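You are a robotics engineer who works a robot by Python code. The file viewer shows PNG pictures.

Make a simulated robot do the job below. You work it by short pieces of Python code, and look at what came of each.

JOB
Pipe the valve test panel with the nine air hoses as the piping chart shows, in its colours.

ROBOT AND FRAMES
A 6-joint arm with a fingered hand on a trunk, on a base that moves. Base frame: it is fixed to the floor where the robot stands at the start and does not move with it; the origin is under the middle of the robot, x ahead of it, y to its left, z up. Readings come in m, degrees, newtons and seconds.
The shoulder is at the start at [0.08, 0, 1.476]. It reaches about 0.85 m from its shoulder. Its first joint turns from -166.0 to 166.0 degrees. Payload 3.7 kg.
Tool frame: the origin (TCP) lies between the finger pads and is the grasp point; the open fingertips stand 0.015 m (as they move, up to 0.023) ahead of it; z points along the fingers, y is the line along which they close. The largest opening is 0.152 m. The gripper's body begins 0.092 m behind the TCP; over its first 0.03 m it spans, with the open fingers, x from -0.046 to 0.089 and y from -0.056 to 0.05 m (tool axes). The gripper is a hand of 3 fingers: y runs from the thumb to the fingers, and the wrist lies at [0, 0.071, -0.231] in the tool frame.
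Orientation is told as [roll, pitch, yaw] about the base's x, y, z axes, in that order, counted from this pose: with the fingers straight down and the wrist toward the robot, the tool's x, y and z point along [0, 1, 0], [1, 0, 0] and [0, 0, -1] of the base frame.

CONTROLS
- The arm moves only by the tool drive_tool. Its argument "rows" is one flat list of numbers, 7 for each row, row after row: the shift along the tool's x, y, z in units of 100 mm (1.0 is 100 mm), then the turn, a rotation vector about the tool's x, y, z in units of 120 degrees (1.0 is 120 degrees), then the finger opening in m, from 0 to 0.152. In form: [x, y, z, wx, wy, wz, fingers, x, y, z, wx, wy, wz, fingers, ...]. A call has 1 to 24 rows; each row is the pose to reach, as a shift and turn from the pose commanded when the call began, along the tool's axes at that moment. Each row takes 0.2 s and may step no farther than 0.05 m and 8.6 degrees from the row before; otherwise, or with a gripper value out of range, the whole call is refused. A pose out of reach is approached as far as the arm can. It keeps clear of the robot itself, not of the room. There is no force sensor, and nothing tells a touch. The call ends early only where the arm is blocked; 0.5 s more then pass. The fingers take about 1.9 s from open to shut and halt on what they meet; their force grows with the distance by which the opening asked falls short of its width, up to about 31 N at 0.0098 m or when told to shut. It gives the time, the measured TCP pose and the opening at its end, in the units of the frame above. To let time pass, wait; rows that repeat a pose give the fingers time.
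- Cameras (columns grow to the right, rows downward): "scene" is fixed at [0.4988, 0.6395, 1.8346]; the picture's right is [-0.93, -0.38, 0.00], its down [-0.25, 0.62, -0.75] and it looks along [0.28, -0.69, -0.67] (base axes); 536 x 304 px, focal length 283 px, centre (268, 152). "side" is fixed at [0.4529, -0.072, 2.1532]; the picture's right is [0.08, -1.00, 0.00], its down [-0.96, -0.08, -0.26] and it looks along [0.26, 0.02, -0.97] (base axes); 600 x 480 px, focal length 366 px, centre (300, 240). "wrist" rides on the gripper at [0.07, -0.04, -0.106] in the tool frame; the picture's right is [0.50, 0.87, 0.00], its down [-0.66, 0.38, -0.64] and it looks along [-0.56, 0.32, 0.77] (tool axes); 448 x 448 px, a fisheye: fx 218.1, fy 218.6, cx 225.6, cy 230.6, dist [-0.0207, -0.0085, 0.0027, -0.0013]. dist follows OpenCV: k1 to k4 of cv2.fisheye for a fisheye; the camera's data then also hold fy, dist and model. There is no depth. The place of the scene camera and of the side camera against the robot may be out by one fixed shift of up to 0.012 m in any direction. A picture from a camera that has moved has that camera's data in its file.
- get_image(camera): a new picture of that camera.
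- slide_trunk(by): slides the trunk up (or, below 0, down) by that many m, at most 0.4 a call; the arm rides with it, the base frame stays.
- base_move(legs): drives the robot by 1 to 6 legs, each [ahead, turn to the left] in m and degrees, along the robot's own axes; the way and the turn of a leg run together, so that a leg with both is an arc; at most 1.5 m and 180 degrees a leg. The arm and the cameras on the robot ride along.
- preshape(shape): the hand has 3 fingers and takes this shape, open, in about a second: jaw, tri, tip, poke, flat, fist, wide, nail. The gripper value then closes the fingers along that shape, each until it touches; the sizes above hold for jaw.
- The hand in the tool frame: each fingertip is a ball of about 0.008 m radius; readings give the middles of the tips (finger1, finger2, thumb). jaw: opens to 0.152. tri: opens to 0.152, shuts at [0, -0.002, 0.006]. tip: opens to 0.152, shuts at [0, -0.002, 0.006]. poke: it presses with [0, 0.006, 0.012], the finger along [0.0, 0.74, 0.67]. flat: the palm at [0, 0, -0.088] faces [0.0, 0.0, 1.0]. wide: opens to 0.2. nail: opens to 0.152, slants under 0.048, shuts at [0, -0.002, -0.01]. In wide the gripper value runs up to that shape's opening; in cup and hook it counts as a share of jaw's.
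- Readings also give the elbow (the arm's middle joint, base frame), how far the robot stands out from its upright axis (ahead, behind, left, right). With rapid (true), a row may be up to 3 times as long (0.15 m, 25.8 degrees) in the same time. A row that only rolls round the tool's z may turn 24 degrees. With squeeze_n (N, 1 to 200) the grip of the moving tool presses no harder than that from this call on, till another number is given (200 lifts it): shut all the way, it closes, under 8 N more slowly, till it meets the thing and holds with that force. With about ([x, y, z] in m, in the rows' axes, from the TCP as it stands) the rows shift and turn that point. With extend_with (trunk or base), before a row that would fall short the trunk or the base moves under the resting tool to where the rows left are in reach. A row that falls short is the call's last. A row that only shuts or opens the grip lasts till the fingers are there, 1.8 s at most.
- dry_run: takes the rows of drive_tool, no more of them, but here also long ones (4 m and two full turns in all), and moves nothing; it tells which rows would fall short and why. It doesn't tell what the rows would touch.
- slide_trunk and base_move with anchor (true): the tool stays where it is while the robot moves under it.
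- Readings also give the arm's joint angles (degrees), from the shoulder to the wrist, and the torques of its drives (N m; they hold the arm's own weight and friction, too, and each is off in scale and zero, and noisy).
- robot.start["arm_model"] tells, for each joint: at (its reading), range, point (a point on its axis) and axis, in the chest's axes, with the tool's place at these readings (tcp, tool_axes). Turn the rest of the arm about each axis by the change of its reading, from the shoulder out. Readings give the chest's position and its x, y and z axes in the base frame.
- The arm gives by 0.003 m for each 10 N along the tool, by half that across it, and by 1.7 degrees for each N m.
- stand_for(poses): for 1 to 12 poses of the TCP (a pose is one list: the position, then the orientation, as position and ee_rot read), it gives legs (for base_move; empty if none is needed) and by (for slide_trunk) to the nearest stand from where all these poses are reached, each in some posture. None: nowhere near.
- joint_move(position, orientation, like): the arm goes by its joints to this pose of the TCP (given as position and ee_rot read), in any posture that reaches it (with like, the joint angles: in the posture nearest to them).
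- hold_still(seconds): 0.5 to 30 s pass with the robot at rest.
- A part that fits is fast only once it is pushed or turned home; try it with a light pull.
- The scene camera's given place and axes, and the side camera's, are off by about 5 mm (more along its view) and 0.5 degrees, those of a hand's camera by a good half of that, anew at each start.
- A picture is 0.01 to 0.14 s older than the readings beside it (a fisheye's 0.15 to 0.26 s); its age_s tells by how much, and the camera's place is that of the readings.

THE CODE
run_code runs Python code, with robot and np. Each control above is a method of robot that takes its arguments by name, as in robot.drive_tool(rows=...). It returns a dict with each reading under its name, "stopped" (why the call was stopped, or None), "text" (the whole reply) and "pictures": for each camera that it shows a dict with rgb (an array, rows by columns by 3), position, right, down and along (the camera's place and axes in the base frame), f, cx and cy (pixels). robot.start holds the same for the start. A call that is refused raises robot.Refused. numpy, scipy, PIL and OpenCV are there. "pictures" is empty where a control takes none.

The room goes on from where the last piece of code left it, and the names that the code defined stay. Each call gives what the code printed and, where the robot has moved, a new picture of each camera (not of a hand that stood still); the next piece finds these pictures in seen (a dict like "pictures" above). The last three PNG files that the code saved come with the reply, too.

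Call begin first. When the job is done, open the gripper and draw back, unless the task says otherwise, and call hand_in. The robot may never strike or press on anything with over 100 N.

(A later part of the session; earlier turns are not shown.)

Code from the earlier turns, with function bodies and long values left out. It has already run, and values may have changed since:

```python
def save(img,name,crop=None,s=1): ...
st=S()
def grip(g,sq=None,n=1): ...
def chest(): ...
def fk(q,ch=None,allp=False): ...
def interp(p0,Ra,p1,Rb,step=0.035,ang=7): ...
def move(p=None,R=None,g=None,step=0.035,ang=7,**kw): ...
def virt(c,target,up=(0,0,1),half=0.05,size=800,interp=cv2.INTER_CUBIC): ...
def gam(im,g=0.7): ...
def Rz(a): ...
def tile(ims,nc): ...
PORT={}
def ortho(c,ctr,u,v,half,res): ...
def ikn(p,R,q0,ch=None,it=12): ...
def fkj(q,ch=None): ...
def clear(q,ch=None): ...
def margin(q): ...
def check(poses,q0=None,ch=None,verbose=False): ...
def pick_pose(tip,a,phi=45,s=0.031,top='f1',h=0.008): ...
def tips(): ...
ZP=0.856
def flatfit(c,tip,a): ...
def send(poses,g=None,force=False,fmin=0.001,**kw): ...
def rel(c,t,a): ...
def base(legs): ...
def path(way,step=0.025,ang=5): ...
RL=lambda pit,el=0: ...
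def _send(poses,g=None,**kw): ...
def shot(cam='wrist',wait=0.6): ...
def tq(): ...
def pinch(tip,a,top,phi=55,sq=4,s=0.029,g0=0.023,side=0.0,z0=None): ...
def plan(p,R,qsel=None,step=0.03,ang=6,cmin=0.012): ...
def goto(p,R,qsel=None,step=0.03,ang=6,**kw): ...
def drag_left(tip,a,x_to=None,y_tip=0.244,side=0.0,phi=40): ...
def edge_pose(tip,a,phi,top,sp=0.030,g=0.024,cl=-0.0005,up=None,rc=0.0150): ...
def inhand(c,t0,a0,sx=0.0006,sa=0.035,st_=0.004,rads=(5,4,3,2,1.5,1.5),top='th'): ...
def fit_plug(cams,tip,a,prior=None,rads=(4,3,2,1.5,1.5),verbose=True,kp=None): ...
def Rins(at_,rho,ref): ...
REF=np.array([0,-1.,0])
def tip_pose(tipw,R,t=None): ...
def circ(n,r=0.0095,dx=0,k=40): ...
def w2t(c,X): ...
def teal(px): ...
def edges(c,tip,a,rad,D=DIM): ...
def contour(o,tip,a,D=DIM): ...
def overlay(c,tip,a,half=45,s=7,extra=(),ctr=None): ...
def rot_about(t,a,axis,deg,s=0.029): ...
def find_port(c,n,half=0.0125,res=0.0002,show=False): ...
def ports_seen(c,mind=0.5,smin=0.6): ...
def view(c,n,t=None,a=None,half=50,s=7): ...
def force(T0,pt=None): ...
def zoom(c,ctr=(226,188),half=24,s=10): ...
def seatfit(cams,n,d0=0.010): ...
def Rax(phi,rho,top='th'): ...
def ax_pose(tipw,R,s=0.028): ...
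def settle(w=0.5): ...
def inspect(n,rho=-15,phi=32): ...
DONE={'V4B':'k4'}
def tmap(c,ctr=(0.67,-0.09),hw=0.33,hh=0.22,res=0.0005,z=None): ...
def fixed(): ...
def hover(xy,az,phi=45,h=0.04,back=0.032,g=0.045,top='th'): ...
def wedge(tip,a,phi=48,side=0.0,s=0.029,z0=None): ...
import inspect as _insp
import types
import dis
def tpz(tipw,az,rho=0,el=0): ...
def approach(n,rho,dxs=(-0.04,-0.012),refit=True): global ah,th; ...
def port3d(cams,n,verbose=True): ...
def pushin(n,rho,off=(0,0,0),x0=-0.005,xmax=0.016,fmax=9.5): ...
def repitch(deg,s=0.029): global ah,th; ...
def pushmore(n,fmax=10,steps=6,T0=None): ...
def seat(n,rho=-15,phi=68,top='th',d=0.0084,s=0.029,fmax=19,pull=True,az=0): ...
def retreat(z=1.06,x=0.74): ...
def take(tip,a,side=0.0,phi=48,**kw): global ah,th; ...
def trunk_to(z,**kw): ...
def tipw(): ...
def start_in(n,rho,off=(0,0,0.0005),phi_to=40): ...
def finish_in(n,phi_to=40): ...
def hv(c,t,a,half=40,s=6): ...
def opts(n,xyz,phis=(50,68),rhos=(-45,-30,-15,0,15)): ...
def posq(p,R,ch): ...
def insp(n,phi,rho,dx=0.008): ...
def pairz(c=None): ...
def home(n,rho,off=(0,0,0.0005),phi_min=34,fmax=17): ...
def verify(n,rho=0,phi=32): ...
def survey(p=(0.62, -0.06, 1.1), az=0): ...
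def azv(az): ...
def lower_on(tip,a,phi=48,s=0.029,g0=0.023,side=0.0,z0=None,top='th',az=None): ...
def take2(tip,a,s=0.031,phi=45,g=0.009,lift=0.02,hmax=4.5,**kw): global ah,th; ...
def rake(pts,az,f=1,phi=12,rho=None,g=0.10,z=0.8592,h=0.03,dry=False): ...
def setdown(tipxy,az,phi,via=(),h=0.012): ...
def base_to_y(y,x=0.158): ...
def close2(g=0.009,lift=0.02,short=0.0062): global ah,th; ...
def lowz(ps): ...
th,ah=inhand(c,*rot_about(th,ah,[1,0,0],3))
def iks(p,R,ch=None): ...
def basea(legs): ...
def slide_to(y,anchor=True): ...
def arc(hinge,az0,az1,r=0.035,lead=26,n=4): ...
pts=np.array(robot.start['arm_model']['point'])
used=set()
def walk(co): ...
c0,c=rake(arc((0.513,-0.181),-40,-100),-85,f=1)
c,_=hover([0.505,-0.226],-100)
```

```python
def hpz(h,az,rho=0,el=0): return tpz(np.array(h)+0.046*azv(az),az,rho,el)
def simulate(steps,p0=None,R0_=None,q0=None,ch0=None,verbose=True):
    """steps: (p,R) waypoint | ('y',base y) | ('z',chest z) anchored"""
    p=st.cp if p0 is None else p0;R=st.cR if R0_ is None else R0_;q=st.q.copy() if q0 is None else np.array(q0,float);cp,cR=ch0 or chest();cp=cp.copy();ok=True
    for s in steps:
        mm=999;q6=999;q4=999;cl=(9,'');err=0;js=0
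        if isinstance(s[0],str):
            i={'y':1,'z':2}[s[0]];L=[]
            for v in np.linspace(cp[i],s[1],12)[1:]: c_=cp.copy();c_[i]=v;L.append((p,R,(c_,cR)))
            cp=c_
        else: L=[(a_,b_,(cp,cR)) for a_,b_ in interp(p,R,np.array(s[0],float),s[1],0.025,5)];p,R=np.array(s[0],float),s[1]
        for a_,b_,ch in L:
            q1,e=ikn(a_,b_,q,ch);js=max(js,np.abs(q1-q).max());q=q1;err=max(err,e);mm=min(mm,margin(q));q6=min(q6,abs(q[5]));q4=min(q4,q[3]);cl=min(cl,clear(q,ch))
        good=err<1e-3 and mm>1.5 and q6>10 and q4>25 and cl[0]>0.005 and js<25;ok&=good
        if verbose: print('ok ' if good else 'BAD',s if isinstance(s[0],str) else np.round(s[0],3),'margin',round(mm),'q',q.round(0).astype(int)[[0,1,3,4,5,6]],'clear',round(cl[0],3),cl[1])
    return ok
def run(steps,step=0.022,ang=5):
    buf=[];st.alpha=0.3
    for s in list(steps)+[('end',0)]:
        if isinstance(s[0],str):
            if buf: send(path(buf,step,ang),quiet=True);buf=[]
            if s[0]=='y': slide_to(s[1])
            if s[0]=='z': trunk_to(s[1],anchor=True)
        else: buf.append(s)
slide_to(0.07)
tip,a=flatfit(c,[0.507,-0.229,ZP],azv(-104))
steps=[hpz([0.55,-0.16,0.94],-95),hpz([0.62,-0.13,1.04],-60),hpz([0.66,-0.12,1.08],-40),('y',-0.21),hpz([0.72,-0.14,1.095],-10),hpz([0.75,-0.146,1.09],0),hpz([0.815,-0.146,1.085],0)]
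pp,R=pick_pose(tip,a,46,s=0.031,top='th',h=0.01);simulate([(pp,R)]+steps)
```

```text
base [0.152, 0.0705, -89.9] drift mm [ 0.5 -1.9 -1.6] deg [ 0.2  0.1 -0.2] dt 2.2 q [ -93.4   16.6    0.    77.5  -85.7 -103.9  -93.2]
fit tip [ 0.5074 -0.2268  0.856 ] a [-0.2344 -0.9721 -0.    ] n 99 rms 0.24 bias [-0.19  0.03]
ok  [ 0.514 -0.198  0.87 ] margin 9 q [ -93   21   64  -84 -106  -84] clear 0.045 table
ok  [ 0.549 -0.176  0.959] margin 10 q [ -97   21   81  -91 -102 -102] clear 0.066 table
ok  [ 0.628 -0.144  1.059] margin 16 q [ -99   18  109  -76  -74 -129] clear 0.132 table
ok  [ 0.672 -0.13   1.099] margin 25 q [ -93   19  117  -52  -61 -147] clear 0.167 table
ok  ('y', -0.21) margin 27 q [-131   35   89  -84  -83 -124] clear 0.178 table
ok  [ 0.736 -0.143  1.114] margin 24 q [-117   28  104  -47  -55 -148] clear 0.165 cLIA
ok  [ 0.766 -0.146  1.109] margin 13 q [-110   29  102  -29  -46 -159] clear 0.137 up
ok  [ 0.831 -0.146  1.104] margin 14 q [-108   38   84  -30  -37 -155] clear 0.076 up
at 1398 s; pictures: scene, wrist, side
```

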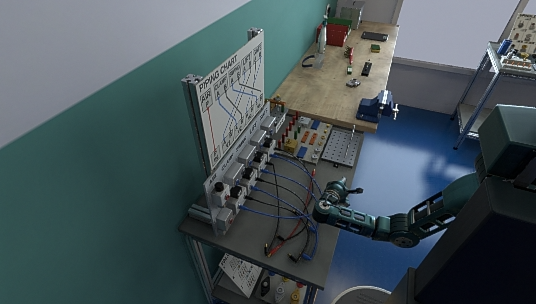

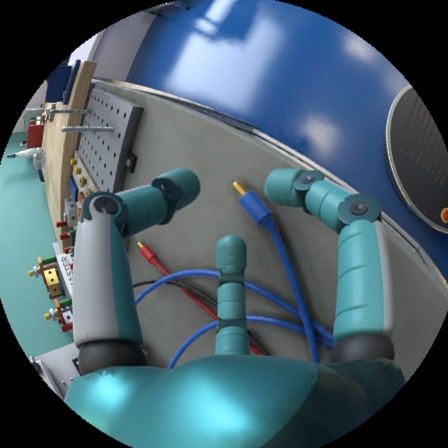

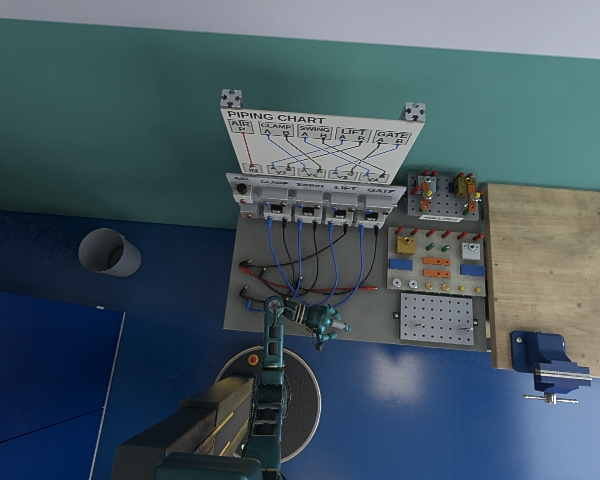

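```python
im,ok=take2(tip,a,phi=46,lift=0.01);save(im,'a.png')
if ok:
    run(steps[:3]);c=shot();th,ah=inhand(c,th,ah);print(tips());save(np.hstack([im,hv(c,th,ah)]),'a.png')
save(fixed(),'b.png')
```

```text
fit tip [ 0.5077 -0.226   0.856 ] a [-0.2314 -0.9729 -0.    ] n 73 rms 0.27 bias [-0.22  0.09]
[(3.0, [861.8, 861.4], -0.2), (0.0, [858.8, 858.8], 1.7), (-1.5, [858.9, 858.4], 5.6)]
fit tip [ 0.0001 -0.0103  0.0317] a [ 0.0005 -0.6932  0.7208] n 89 rms 0.23 bias [-0.26  0.11]
pair above axis 3.3 lateral 0.9 station 31.8 31.8
0.0167 [[12.9, 7.3, 5.2], [-12.0, 7.2, 5.4], [-0.3, -8.7, 2.3]]
0.0155 [[12.0, 7.4, 3.9], [-10.3, 6.7, 3.9], [-0.5, -1.1, -2.3]]
0.015 [[12.6, 6.3, 3.9], [-10.3, 6.7, 3.9], [0.6, -0.6, -2.5]]
fit tip [ 0.     -0.0104  0.0316] a [-0.0098 -0.6439  0.765 ] n 53 rms 0.26 bias [-0.33 -0.24]
[(32.0, [12.3, -4.0, -3.2]), (32.1, [-10.6, -3.6, -3.2]), (32.4, [0.3, -11.1, -9.3])]
held True
fit tip [ 0.0011 -0.0101  0.0312] a [ 0.0197 -0.6475  0.7618] n 34 rms 0.3 bias [0.01 0.09]
[[12.6, 6.3, 3.9], [-11.1, 5.7, 3.9], [0.3, 0.1, -2.8]]
at 1417 s; pictures: scene, wrist, side, a.png, b.png
```

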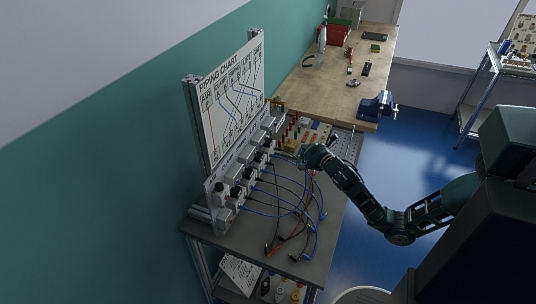

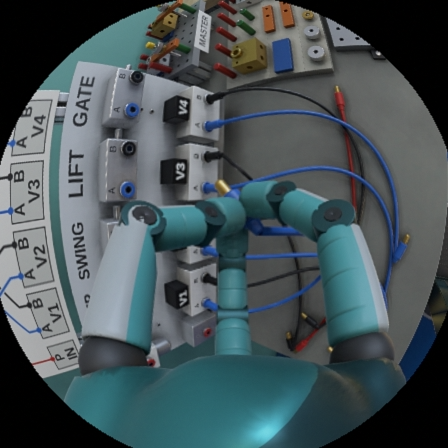

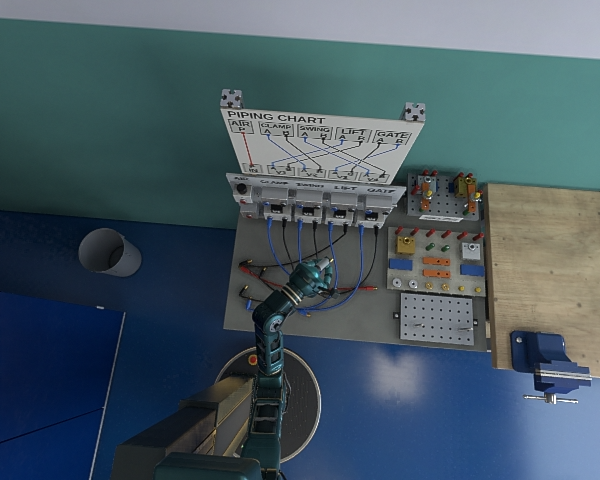

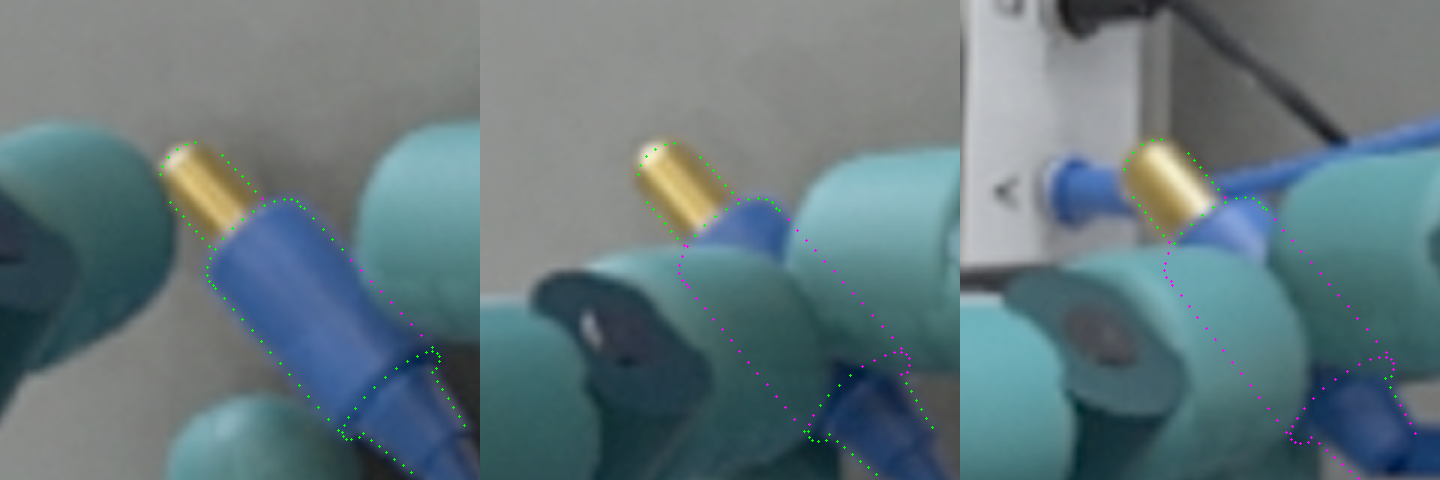

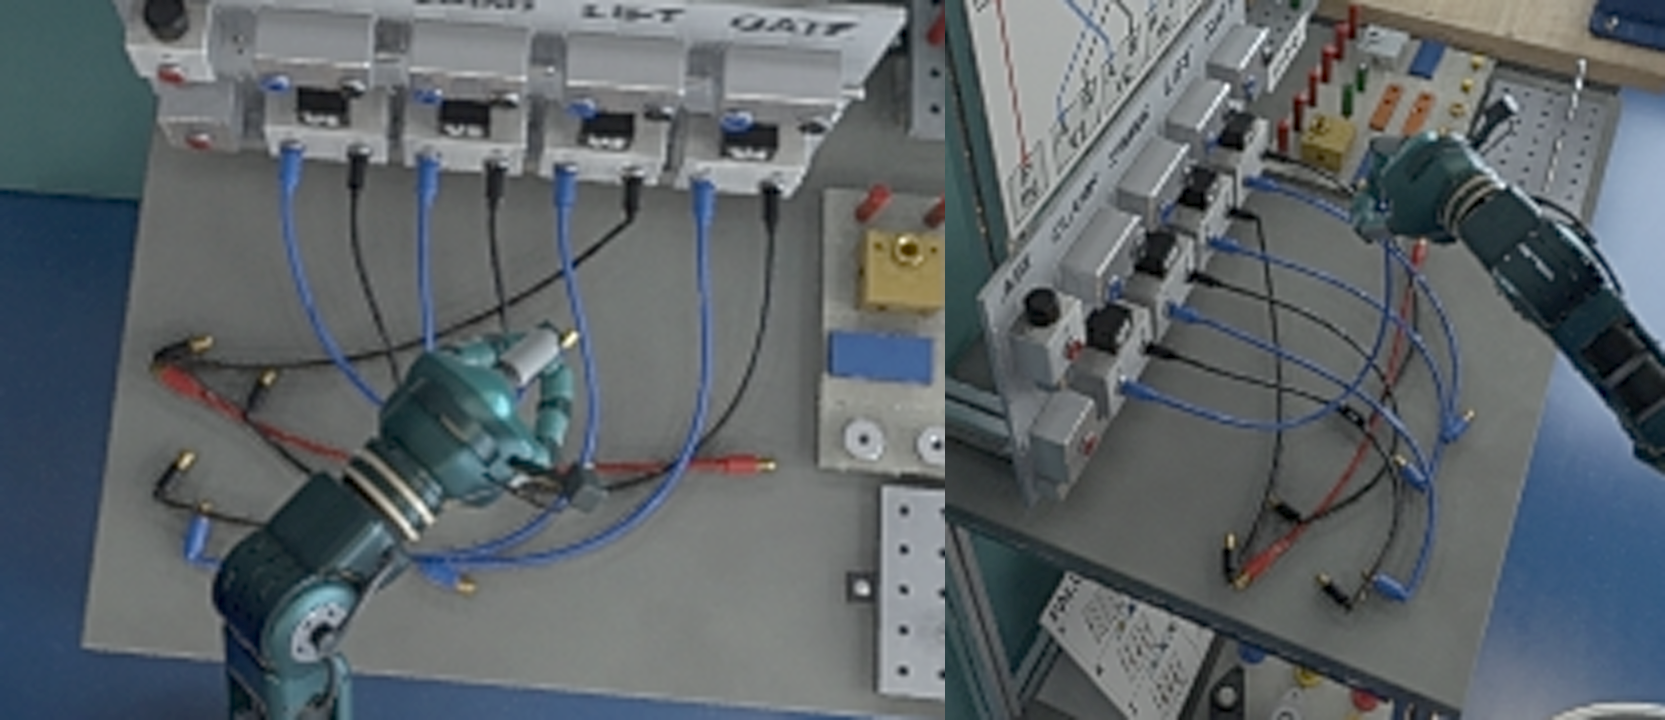

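```python
run(steps[3:6])
c=shot();th,ah=inhand(c,th,ah)
ims,c=approach('LIA',0,(-0.035,-0.012));print(rel(c,th,ah))
save(np.hstack(ims),'a.png');save(fixed(),'b.png')
```

```text
base [0.1545, -0.1418, -90.2] drift mm [ 0.2 -0.3 -0.2] deg [-0.   0.1  0. ] dt 5.6 q [-123.6   28.6    0.   100.4  -78.5  -78.1 -130.5]
fit tip [ 0.0001 -0.0126  0.0306] a [ 0.0079 -0.7593  0.6507] n 48 rms 0.29 bias [0.02 0.  ]
fit tip [-0.     -0.0123  0.0309] a [ 0.0029 -0.753   0.658 ] n 50 rms 0.29 bias [-0.22  0.07]
-0.035 tip-port [-34.5  -0.4  -0.7] axis [ 1.     0.004 -0.007] port (array([ 0.    ,  0.0012, -0.0008]), 0.6373717784881592, 1.0)
fit tip [ 0.0001 -0.0121  0.0307] a [ 0.0023 -0.7478  0.664 ] n 43 rms 0.2 bias [-0.12  0.01]
-0.012 tip-port [-12.1   0.3   0.1] axis [ 1.     0.002 -0.009] port (array([ 0.    ,  0.0008, -0.0016]), 0.81817227602005, 0.8919937610626221)
q [ -99.3   36.1    0.    93.6  -11.5  -49.3 -170.8] [[10.8, 6.2, 3.6], [-10.6, 6.0, 3.4], [0.2, -0.2, -2.4]]
[(np.float64(31.7), np.float64(13.5), [10.8, -5.4, -6.1]), (np.float64(31.7), np.float64(13.5), [-10.6, -5.6, -6.3]), (np.float64(30.9), np.float64(16.9), [0.2, -11.2, -12.6])]
at 1429 s; pictures: scene, wrist, side, a.png, b.png
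```

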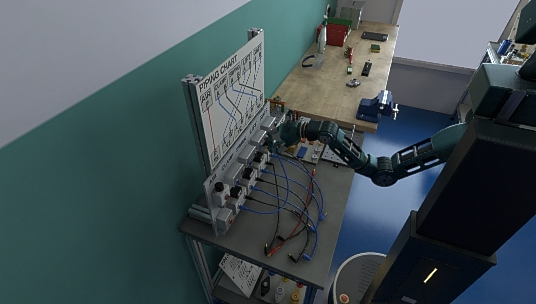

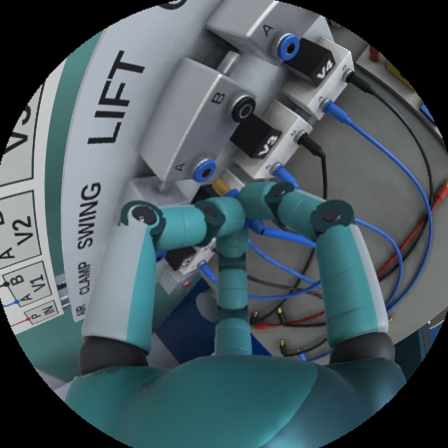

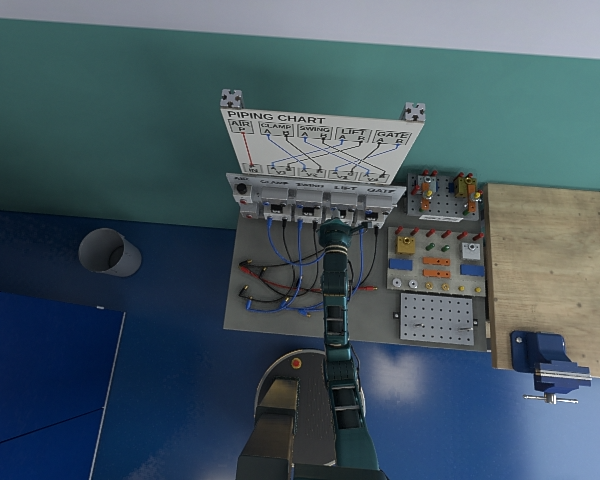

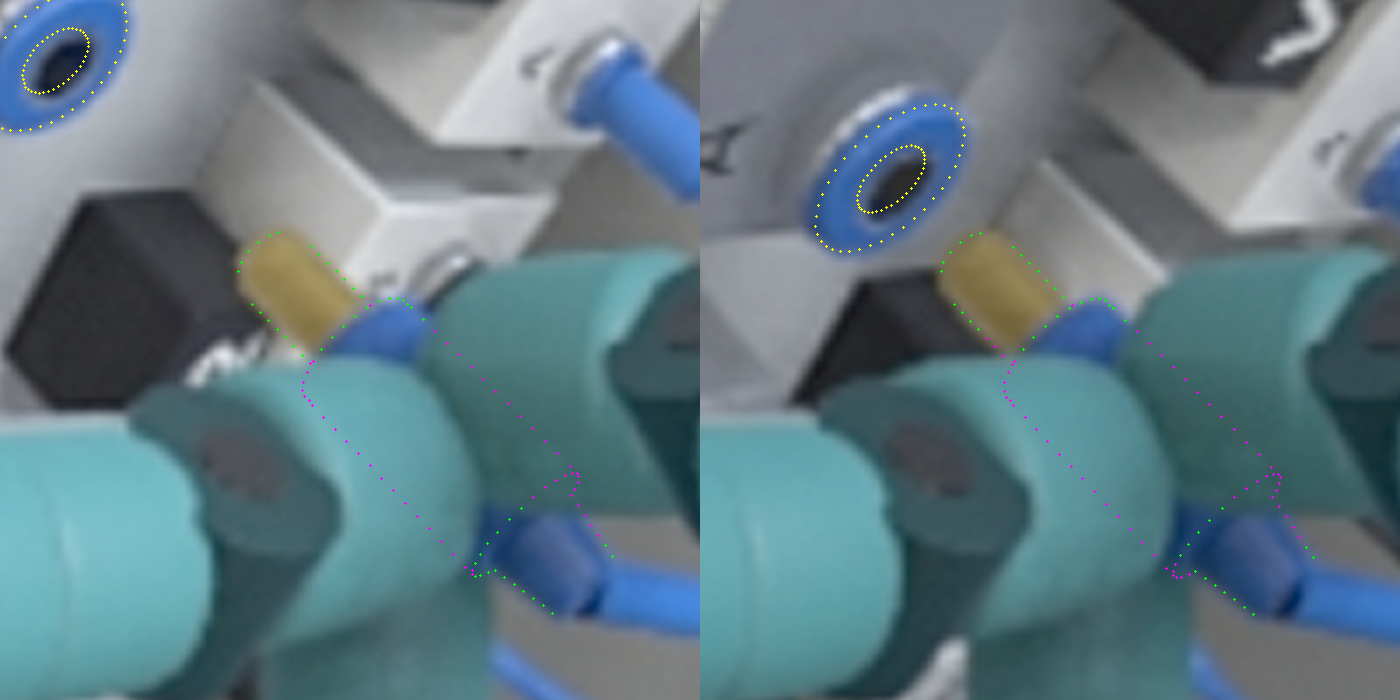

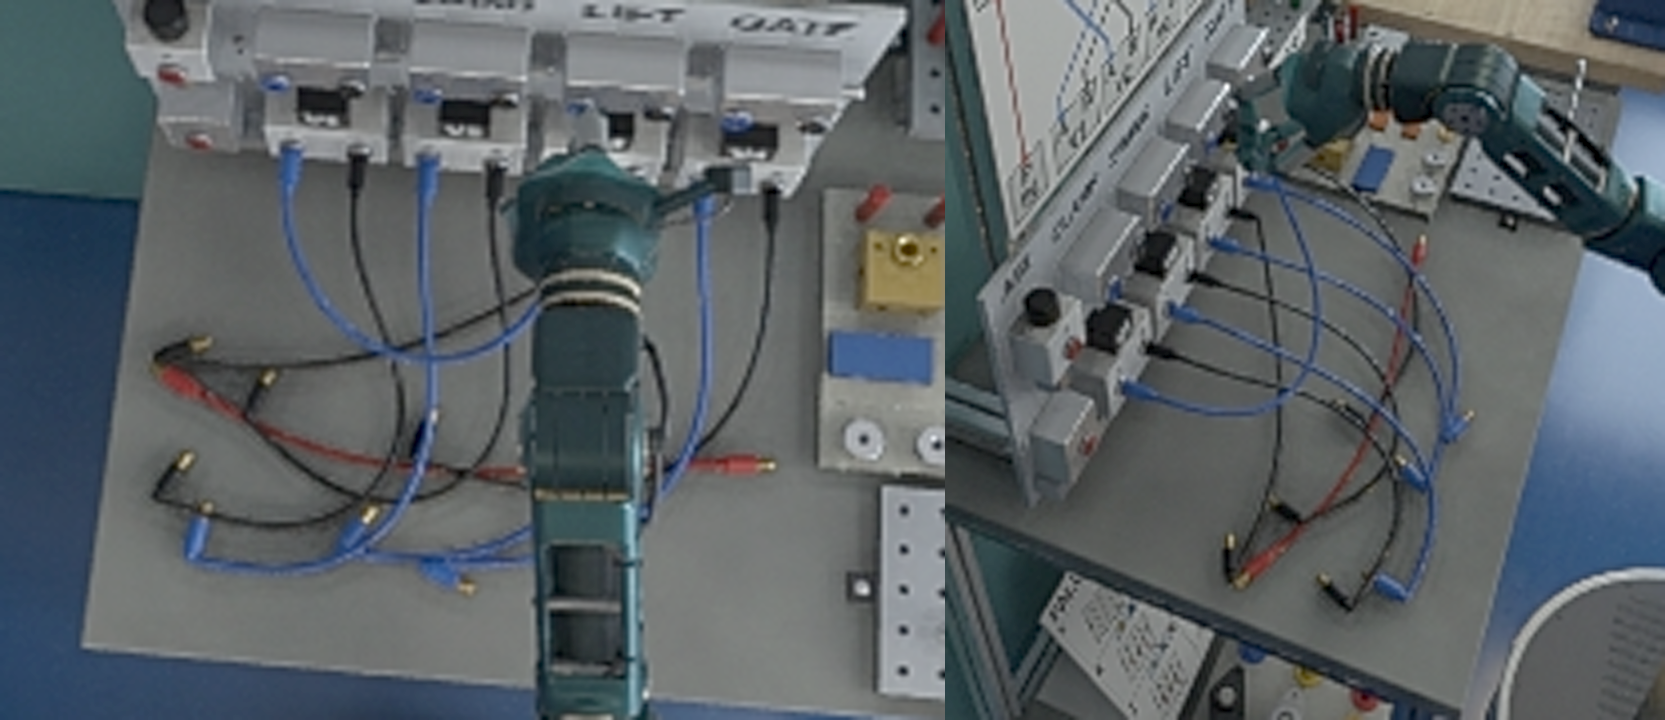

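```python
move(st.cp+[-0.03,0,0],quiet=True)
slide_to(-0.21);print(st.r['text'][-900:])
```

```text
base [0.157, -0.207, -89.9] drift mm [-0.6  0.9 -2.1] deg [ 0.1  0.  -0. ] dt 2.7 q [-108.7   34.3    0.    97.1  -23.2  -53.1 -162.3]
clock: 1432.3
position: [0.7767, -0.145, 1.0978]
ee_rot: [-0.4, 41.1, 180.0]
grip_width: 0.0145
shape: tri
fingertips: [[0.0108, 0.0062, 0.0036], [-0.0106, 0.006, 0.0034], [-0.0004, -0.0008, -0.0024]]
joint angles: [-108.7, 34.3, 0.0, 97.1, -23.2, -53.1, -162.3]
joint torques: [2.52, 12.22, 1.48, 7.98, -0.12, 1.27, 0.16]
elbow: [0.3656, -0.2196, 1.0808]
trunk travel left (down, up): [-0.703, 0.137]
robot x, y, heading: [0.157, -0.207, -89.9]
stands out: [0.268, 0.268, 0.644, 0.304]
chest position: [0.1539, -0.2083, 1.3423]
chest axes: [[0.0026, -1.0, 0.0002], [1.0, 0.0026, -0.0002], [0.0002, 0.0002, 1.0]]
at 1432 s; pictures: scene, wrist, side
```

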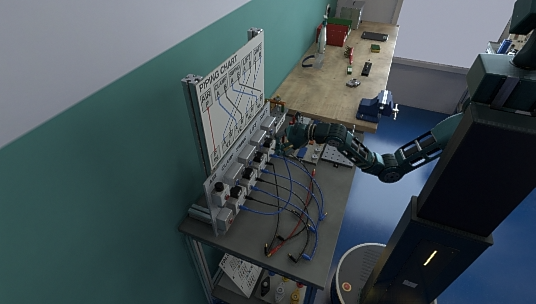

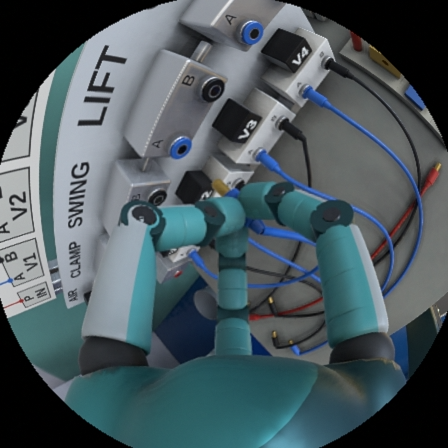

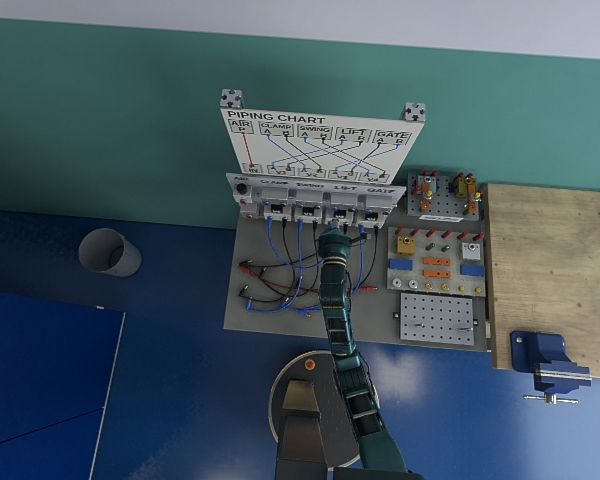

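```python
def slide_to(y,anchor=True):
    bx,by,h=st.r['robot x, y, heading'];L=float((y-by)/np.sin(np.radians(h)))
    if abs(L)>0.01: (basea if anchor else base)([[L,float(np.clip(-90-h,-2,2))]])
    if abs(st.r['robot x, y, heading'][1]-y)>0.02: print('SLIDE SHORT',st.r['text'][-700:])
ims,c=approach('LIA',0,(-0.025,-0.012))
im,ok=home('LIA',0,off=(0,0.0005,0),phi_min=36);save(im,'a.png')
if ok: save(verify('LIA',0,38),'b.png')
```

```text
fit tip [-0.0001 -0.0126  0.0306] a [ 0.0012 -0.7644  0.6448] n 49 rms 0.24 bias [-0.01  0.07]
-0.025 tip-port [-24.5  -0.7   1.7] axis [1.    0.001 0.026] port (array([ 0.    ,  0.0004, -0.0022]), 0.7301806211471558, 0.9558660387992859)
fit tip [-0.     -0.0126  0.0303] a [-0.0005 -0.7638  0.6454] n 49 rms 0.24 bias [0.06 0.05]
-0.012 tip-port [-12.    0.    0.8] axis [ 1.     0.002 -0.   ] port (array([ 0.    ,  0.0006, -0.0022]), 0.8569960594177246, 0.9689509868621826)
q [-107.3   39.1    0.    88.5  -22.5  -50.2 -161.9] [[10.8, 6.2, 3.6], [-10.6, 6.0, 3.4], [0.4, -0.7, -2.1]]
[(-2, -1.8, [0.4, 0.1, -0.1]), (0, -0.4, [-0.4, 0.0, -0.6]), (2, -0.2, [-4.8, -0.3, -1.0]), (4, -0.1, [-6.5, 0.0, -0.9])] [[10.1, 6.2, 3.8], [-10.6, 6.0, 3.4], [0.3, -1.0, -2.2]]
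BLOCKED
at 1443 s; pictures: scene, wrist, side, a.png
```

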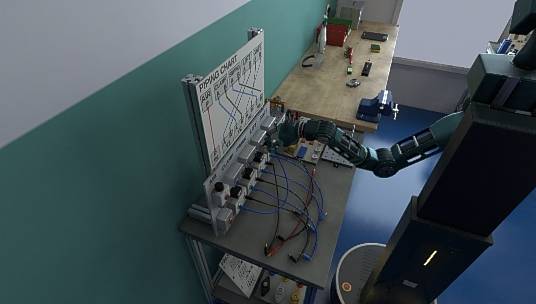

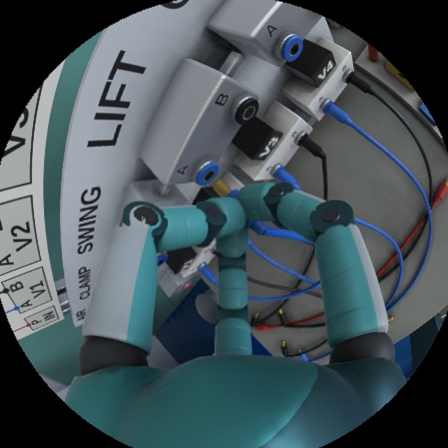

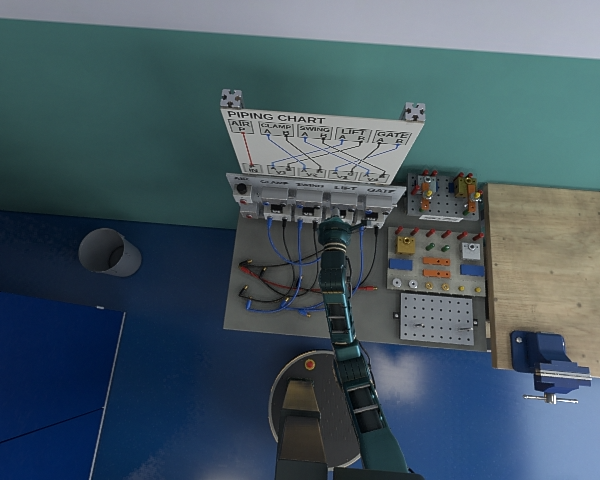

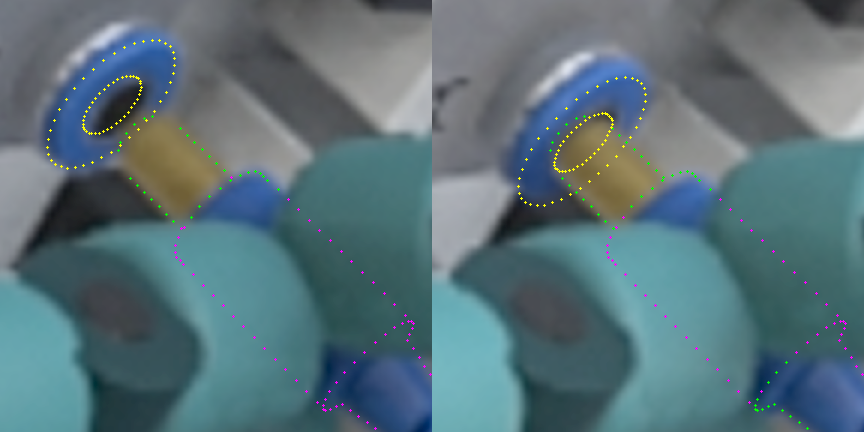

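```python
Ri=Rins(ah,0,REF);cs=[shot()];th,ah=inhand(cs[0],th,ah)
for d in ([-0.04,0,0],[-0.09,0,-0.03],[-0.07,0.02,-0.05]):
    move(tip_pose(PORT['LIA']+d,Ri),Ri,step=0.02,quiet=True);move(st.cp,quiet=True);cs.append(shot())
for n in ('LIA','LIB','GAA','SWB'):
    port3d(cs,n)
save(tile([gam(ortho(k,PORT['LIA'],[0,-1,0],[0,0,-1],0.02,0.0001)) for k in cs],4),'a.png')
```

```text
fit tip [ 0.0003 -0.012   0.0296] a [ 0.0061 -0.7742  0.6329] n 47 rms 0.23 bias [-0.07  0.06]
   [ 0.   1.2 -1.4] 0.85 0.97 view [ 0.47  0.41 -0.78] D 0.156
   [ 0.   0.2 -0.2] 0.71 1.0 view [ 0.6   0.37 -0.71] D 0.17
   [ 0.   1.  -1.2] 0.75 0.9 view [ 0.81  0.34 -0.48] D 0.19
   [ 0.   0.8 -0.4] 0.73 0.82 view [ 0.85  0.28 -0.45] D 0.158
LIA offset [-0.17  0.69 -0.61] res [ 0.2 -0.1  0.1 -0.4  0.4 -0.2  0.3 -0.1  0.3 -0.1 -0.1 -0.3 -0.   0.  -0. ]
   [ 0.   0.4 -2.4] 0.81 1.0 view [ 0.51  0.08 -0.86] D 0.143
   [ 0.   0.2 -1. ] 0.79 0.86 view [ 0.65  0.07 -0.76] D 0.159
   [ 0.   0.6 -0.8] 0.82 0.71 view [ 0.86  0.07 -0.51] D 0.179
   [ 0.   0.6 -0.8] 0.82 0.69 view [ 0.88 -0.05 -0.47] D 0.152
LIB offset [-1.    0.38 -0.23] res [ 0.2  0.2  0.1 -0.2  0.3 -0.2 -0.  -0.1 -0.   0.  -0.3  0.  -0.   0.  -0. ]
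   [ 0.  -0.2 -2. ] 0.86 0.98 view [ 0.49 -0.28 -0.82] D 0.148
   [ 0.   0.4 -1. ] 0.9 1.0 view [ 0.63 -0.26 -0.74] D 0.164
   [ 0.   1.4 -1.6] 0.62 1.0 view [ 0.84 -0.22 -0.5 ] D 0.183
   [ 0.  12.4 12.4] 0.0 0.26 view [ 0.87 -0.32 -0.38] D 0.154
GAA offset [-1.9   1.04  1.22] res [ 0.   0.1 -0.  -0.  -0.1  0.  -0.1  0.1  0.1]
   [ 0.  12.4 12.4] 0.0 0.0 view [ 0.4   0.7  -0.59] D 0.183
   [ 0.   0.8 -0.2] 0.64 0.68 view [ 0.52  0.59 -0.61] D 0.196
   [ 0.   0.4 -0.8] 0.86 0.86 view [ 0.72  0.55 -0.43] D 0.214
   [ 0.   0.4 -0.6] 0.8 0.82 view [ 0.74  0.54 -0.39] D 0.18
SWB offset [-0.96 -0.32 -0.16] res [ 0.   0.   0.1 -0.  -0.  -0.1 -0.  -0.  -0. ]
at 1452 s; pictures: scene, wrist, side, a.png
```

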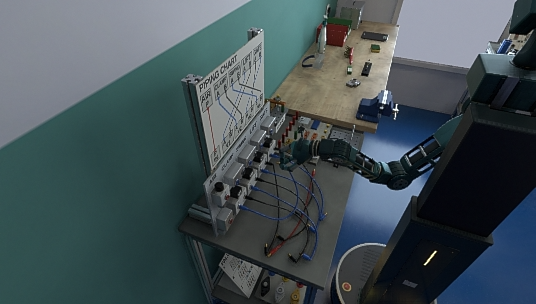

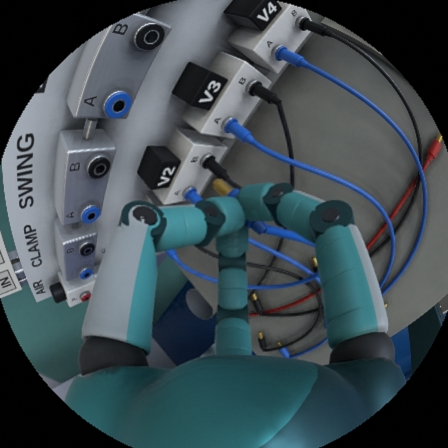

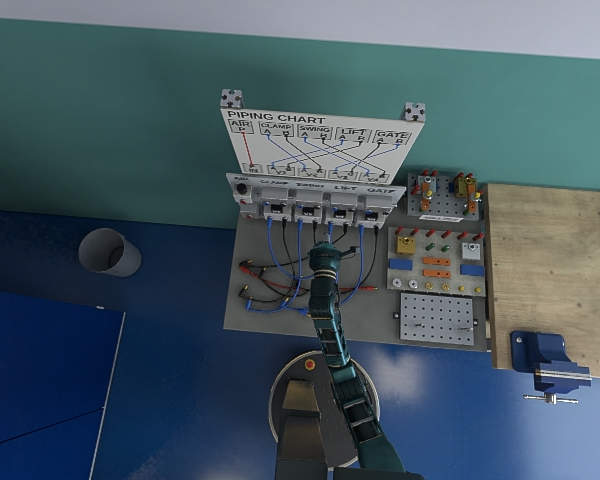

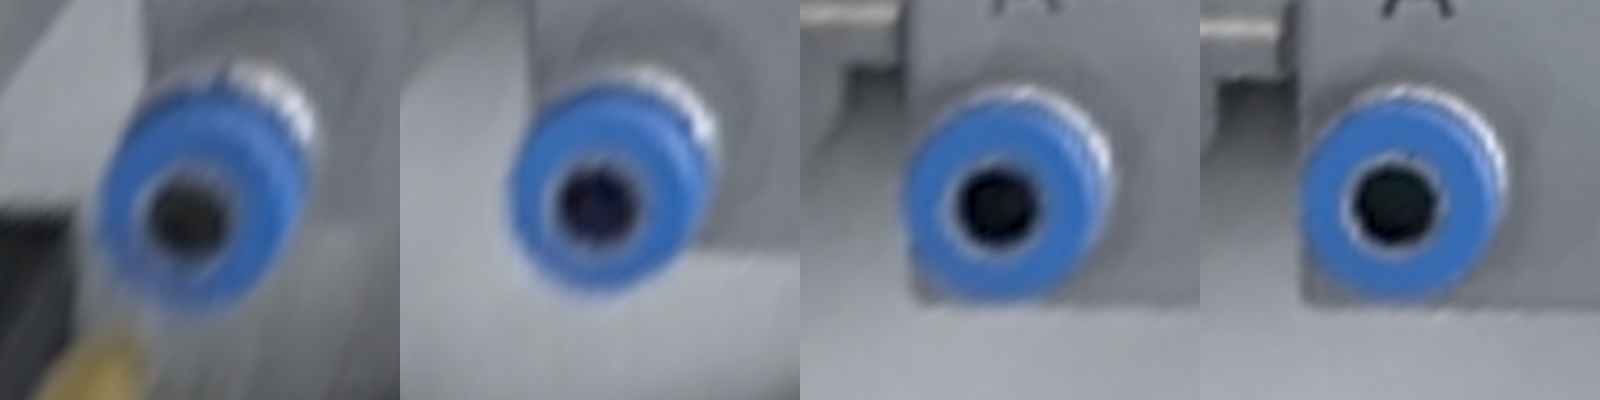

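```python
ims,c=approach('LIA',0,(-0.03,-0.012))
im,ok=home('LIA',0,off=(0,0.0003,-0.0011),phi_min=36);save(im,'a.png')
if ok: save(verify('LIA',0,38),'b.png')
```

```text
fit tip [ 0.0006 -0.0125  0.03  ] a [ 0.0131 -0.8271  0.5619] n 48 rms 0.26 bias [-0.09  0.13]
-0.03 tip-port [-29.   -1.1   0.5] axis [ 0.996 -0.009  0.092] port (array([ 0.    , -0.0008,  0.0012]), 0.6587197184562683, 1.0)
fit tip [ 0.0006 -0.0126  0.0297] a [ 0.0152 -0.8324  0.554 ] n 48 rms 0.22 bias [-0.05  0.12]
-0.012 tip-port [-12.3   0.4   0.3] axis [ 1.    -0.002  0.011] port (array([ 0.    ,  0.0004, -0.001 ]), 0.850835382938385, 0.9616323113441467)
q [-106.4   43.     0.    85.5  -18.   -56.  -164. ] [[10.1, 6.2, 3.8], [-10.1, 6.3, 5.6], [0.4, -0.7, -2.0]]
[(-2, -2.8, [0.4, 0.0, -0.1]), (0, -0.2, [0.3, 0.1, -0.3]), (2, 2.1, [0.5, 0.6, -0.8]), (4, 1.9, [-1.4, 0.8, -0.5]), 'repitch', (6, 4.4, [-3.3, -0.2, 0.2]), (8, 5.9, [-3.4, -0.3, 0.6]), (10, 6.9, [-2.8, -0.1, 0.4]), (12, 8.6, [-6.3, -0.3, 0.4]), (14, 12.0, [0.9, 0.9, 4.0]), (16, 13.3, [2.3, -0.3, 0.4]), (18, 15.1, [0.1, -0.9, 0.6]), (20, 16.4, [-2.3, -1.6, 0.4]), (22, 17.9, [-4.8, -1.5, 0.2])] [[10.8, 5.3, 5.3], [-10.8, 7.0, 6.1], [0.0, -10.9, 5.3]]
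fit tip [ 0.861  -0.1463  1.0851] a [ 0.9986  0.0305 -0.0429] n 71 rms 0.37 bias [0.   0.26]
LIA depth [12.4 -0.5 -0.1]
at 1479 s; pictures: scene, wrist, side, a.png, b.png
```

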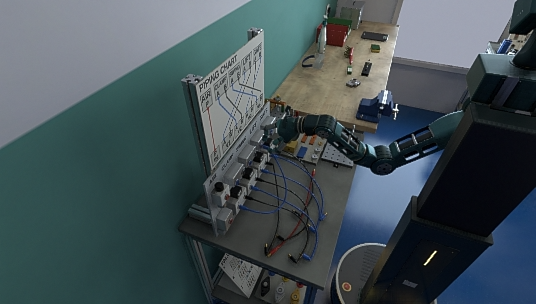

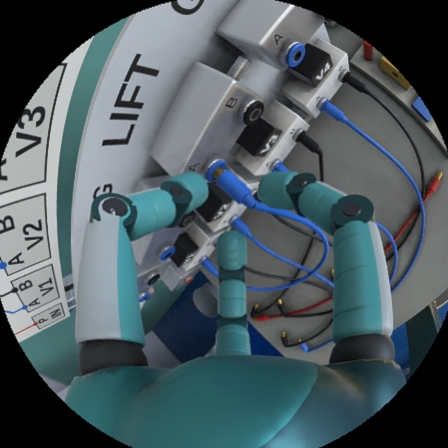

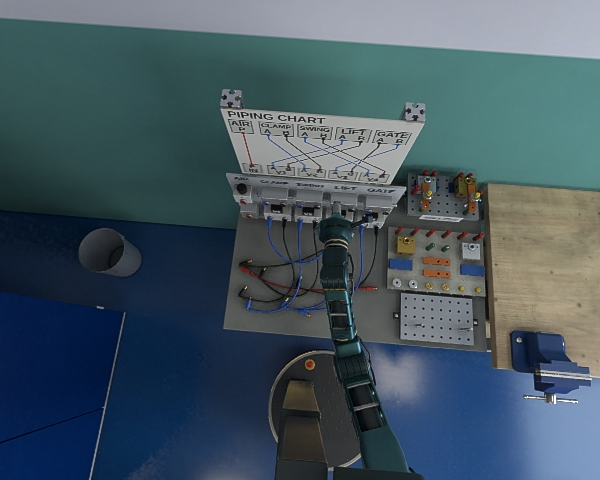

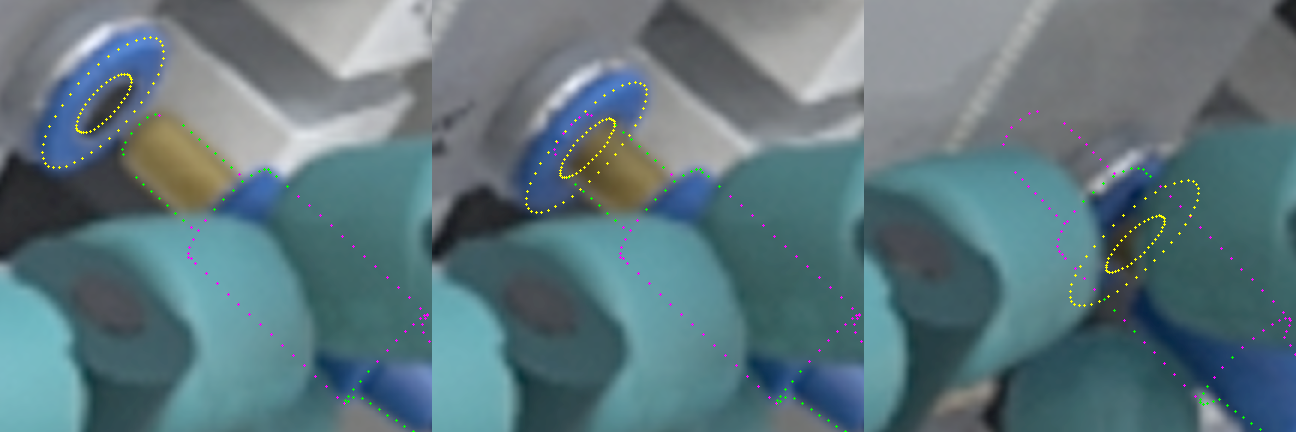

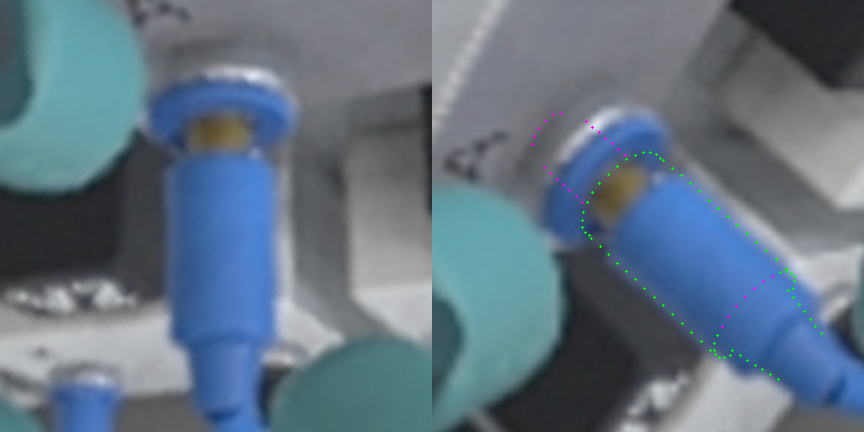

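```python
def brass(c,n):
    """visible brass area (mm^2) just in front of the collar"""
    v=virt(c,PORT[n]-[0.003,0,0],up=(1,0,0),half=0.008,size=160)['rgb'].astype(float)
    r,g,b=v[...,0],v[...,1],v[...,2];m=((r-b)/(r+g+b+30)>0.10)&(g>0.62*r)&(r>b+12)
    return round(float(m[:,40:120].sum())*0.01,1)
def verify(n,rho=0,phi=32):
    im,c=inspect(n,rho,phi);print(n,'brass mm2',brass(c,n))
    best=[]
    for d0 in (0.004,0.008,0.013):
        t,a_=fit_plug([c],PORT[n]+[d0,0,0],[1,0,0],prior=lambda t,a:np.r_[(t-PORT[n])[1:]/0.0008,a[1:]/0.05],rads=(3,2,1.5),verbose=False);best.append((int(edges(c,t,a_,1.0)[0].sum()),float(round((t-PORT[n])[0]*1000,1))))
    print('depth fits',best);return im
print(check([(ax_pose(PORT['LIA']+[0.007,0,0],Rax(68,0),0.029),Rax(68,0))]))
im0=seat('LIA',0,d=0.007)
save(np.hstack([im0,verify('LIA',0,38)]),'a.png')
```

```text
{'ok': np.False_, 'margin': np.float64(55.7), 'clear': (np.float64(0.084), 'cLIA'), 'jstep': np.float64(69.3), 'q': array([-108.3,   27.7,    0. ,   81.2,  -90.1,  -17.5,  -95.8])}
plug vs expected [ 0.1 -0.3 -0.7]
gripped 0.0108 [[11.3, 6.7, 5.5], [-11.0, 5.6, 4.8], [0.0, -10.2, 5.2]]
push (cmd,moved,N) [(3, 0.8, 5.2, [0.4, 0.4]), (5, 0.8, 8.0, [0.0, 0.7]), (7, 1.4, 10.0, [0.1, 0.3]), (9, 2.4, 13.4, [-0.4, -0.3]), (11, 6.5, 12.8, [-0.2, 0.4]), (13, 6.6, 13.3, [0.1, 0.9]), (15, 6.9, 19.1, [-0.5, 0.9])]
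light pull: moved 0.5 N 3.2
net travel 6.1 [[10.8, 5.3, 5.1], [-11.4, 6.3, 3.9], [0.0, -10.2, 5.2]]
LIA brass mm2 0.0
depth fits [(58, 4.3), (77, 12.2), (72, 16.2)]
at 1502 s; pictures: scene, wrist, side, a.png
```

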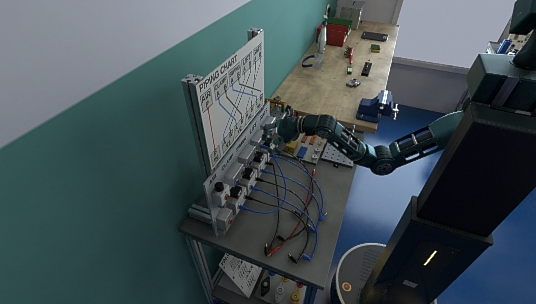

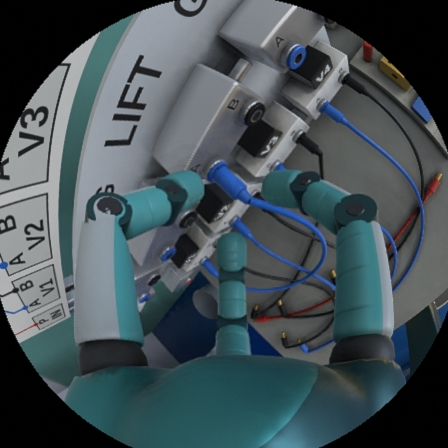

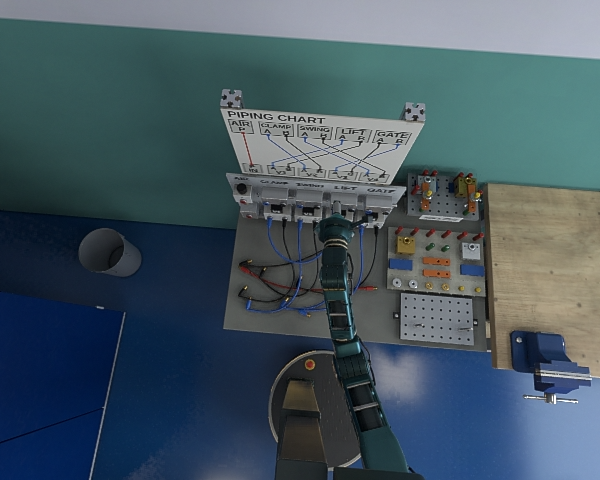

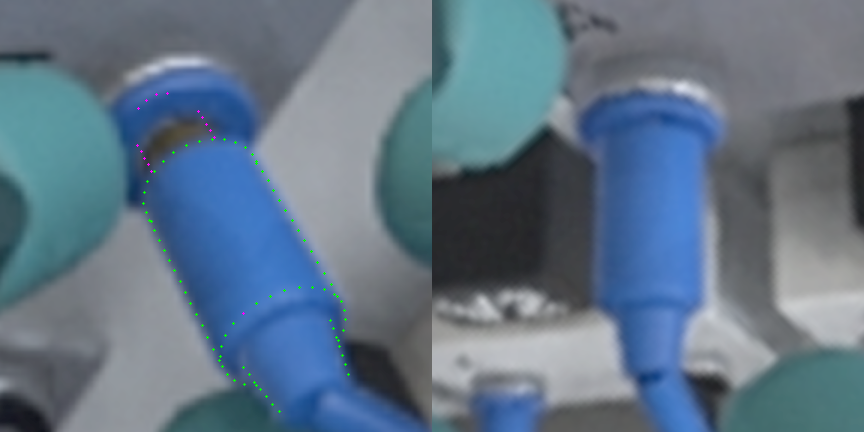

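```python
DONE['LIA']='b4'
def retreat_up():
    st.alpha=0.3;p=st.cp.copy()
    send(path([([p[0]-0.025,p[1],p[2]+0.02],st.cR),([0.70,p[1],p[2]+0.04],st.cR)],0.025,5),quiet=True)
retreat_up()
slide_to(0.07,anchor=False)
ps=plan(np.array([0.60,0.10,1.12]),Rz(60)@Rax(30,0),qsel=[-85,15,0,110,60,-90,130]);print(len(ps),lowz(ps),check(ps))
assert lowz(ps)>1.02
send(ps);grip(0.10,n=6)
move([0.60,0.11,0.98],quiet=True);c=shot()
save(tmap(c,(0.62,0.09),0.12,0.12,0.0003),'a.png')
```

```text
base [0.1544, 0.0673, -89.9] p [0.6998 0.1332 1.1547] [0.268, 0.268, 0.582, 0.304]
69 1.024 {'ok': np.True_, 'margin': np.float64(6.9), 'clear': (np.float64(0.174), 'table'), 'jstep': np.float64(5.6), 'q': array([-82.9,  31.1,   0. , 121.2,  60.8, -97.5, 154.5])}
t 1521.3 p [0.5998 0.0979 1.119 ] dp(mm) [-0.2 -2.1 -1. ] da [0.2 0.1 0.2] q [-82.9  31.3   0.  120.9  61.  -97.5 154.4] w 0.0397
at 1525 s; pictures: scene, wrist, side, a.png
```

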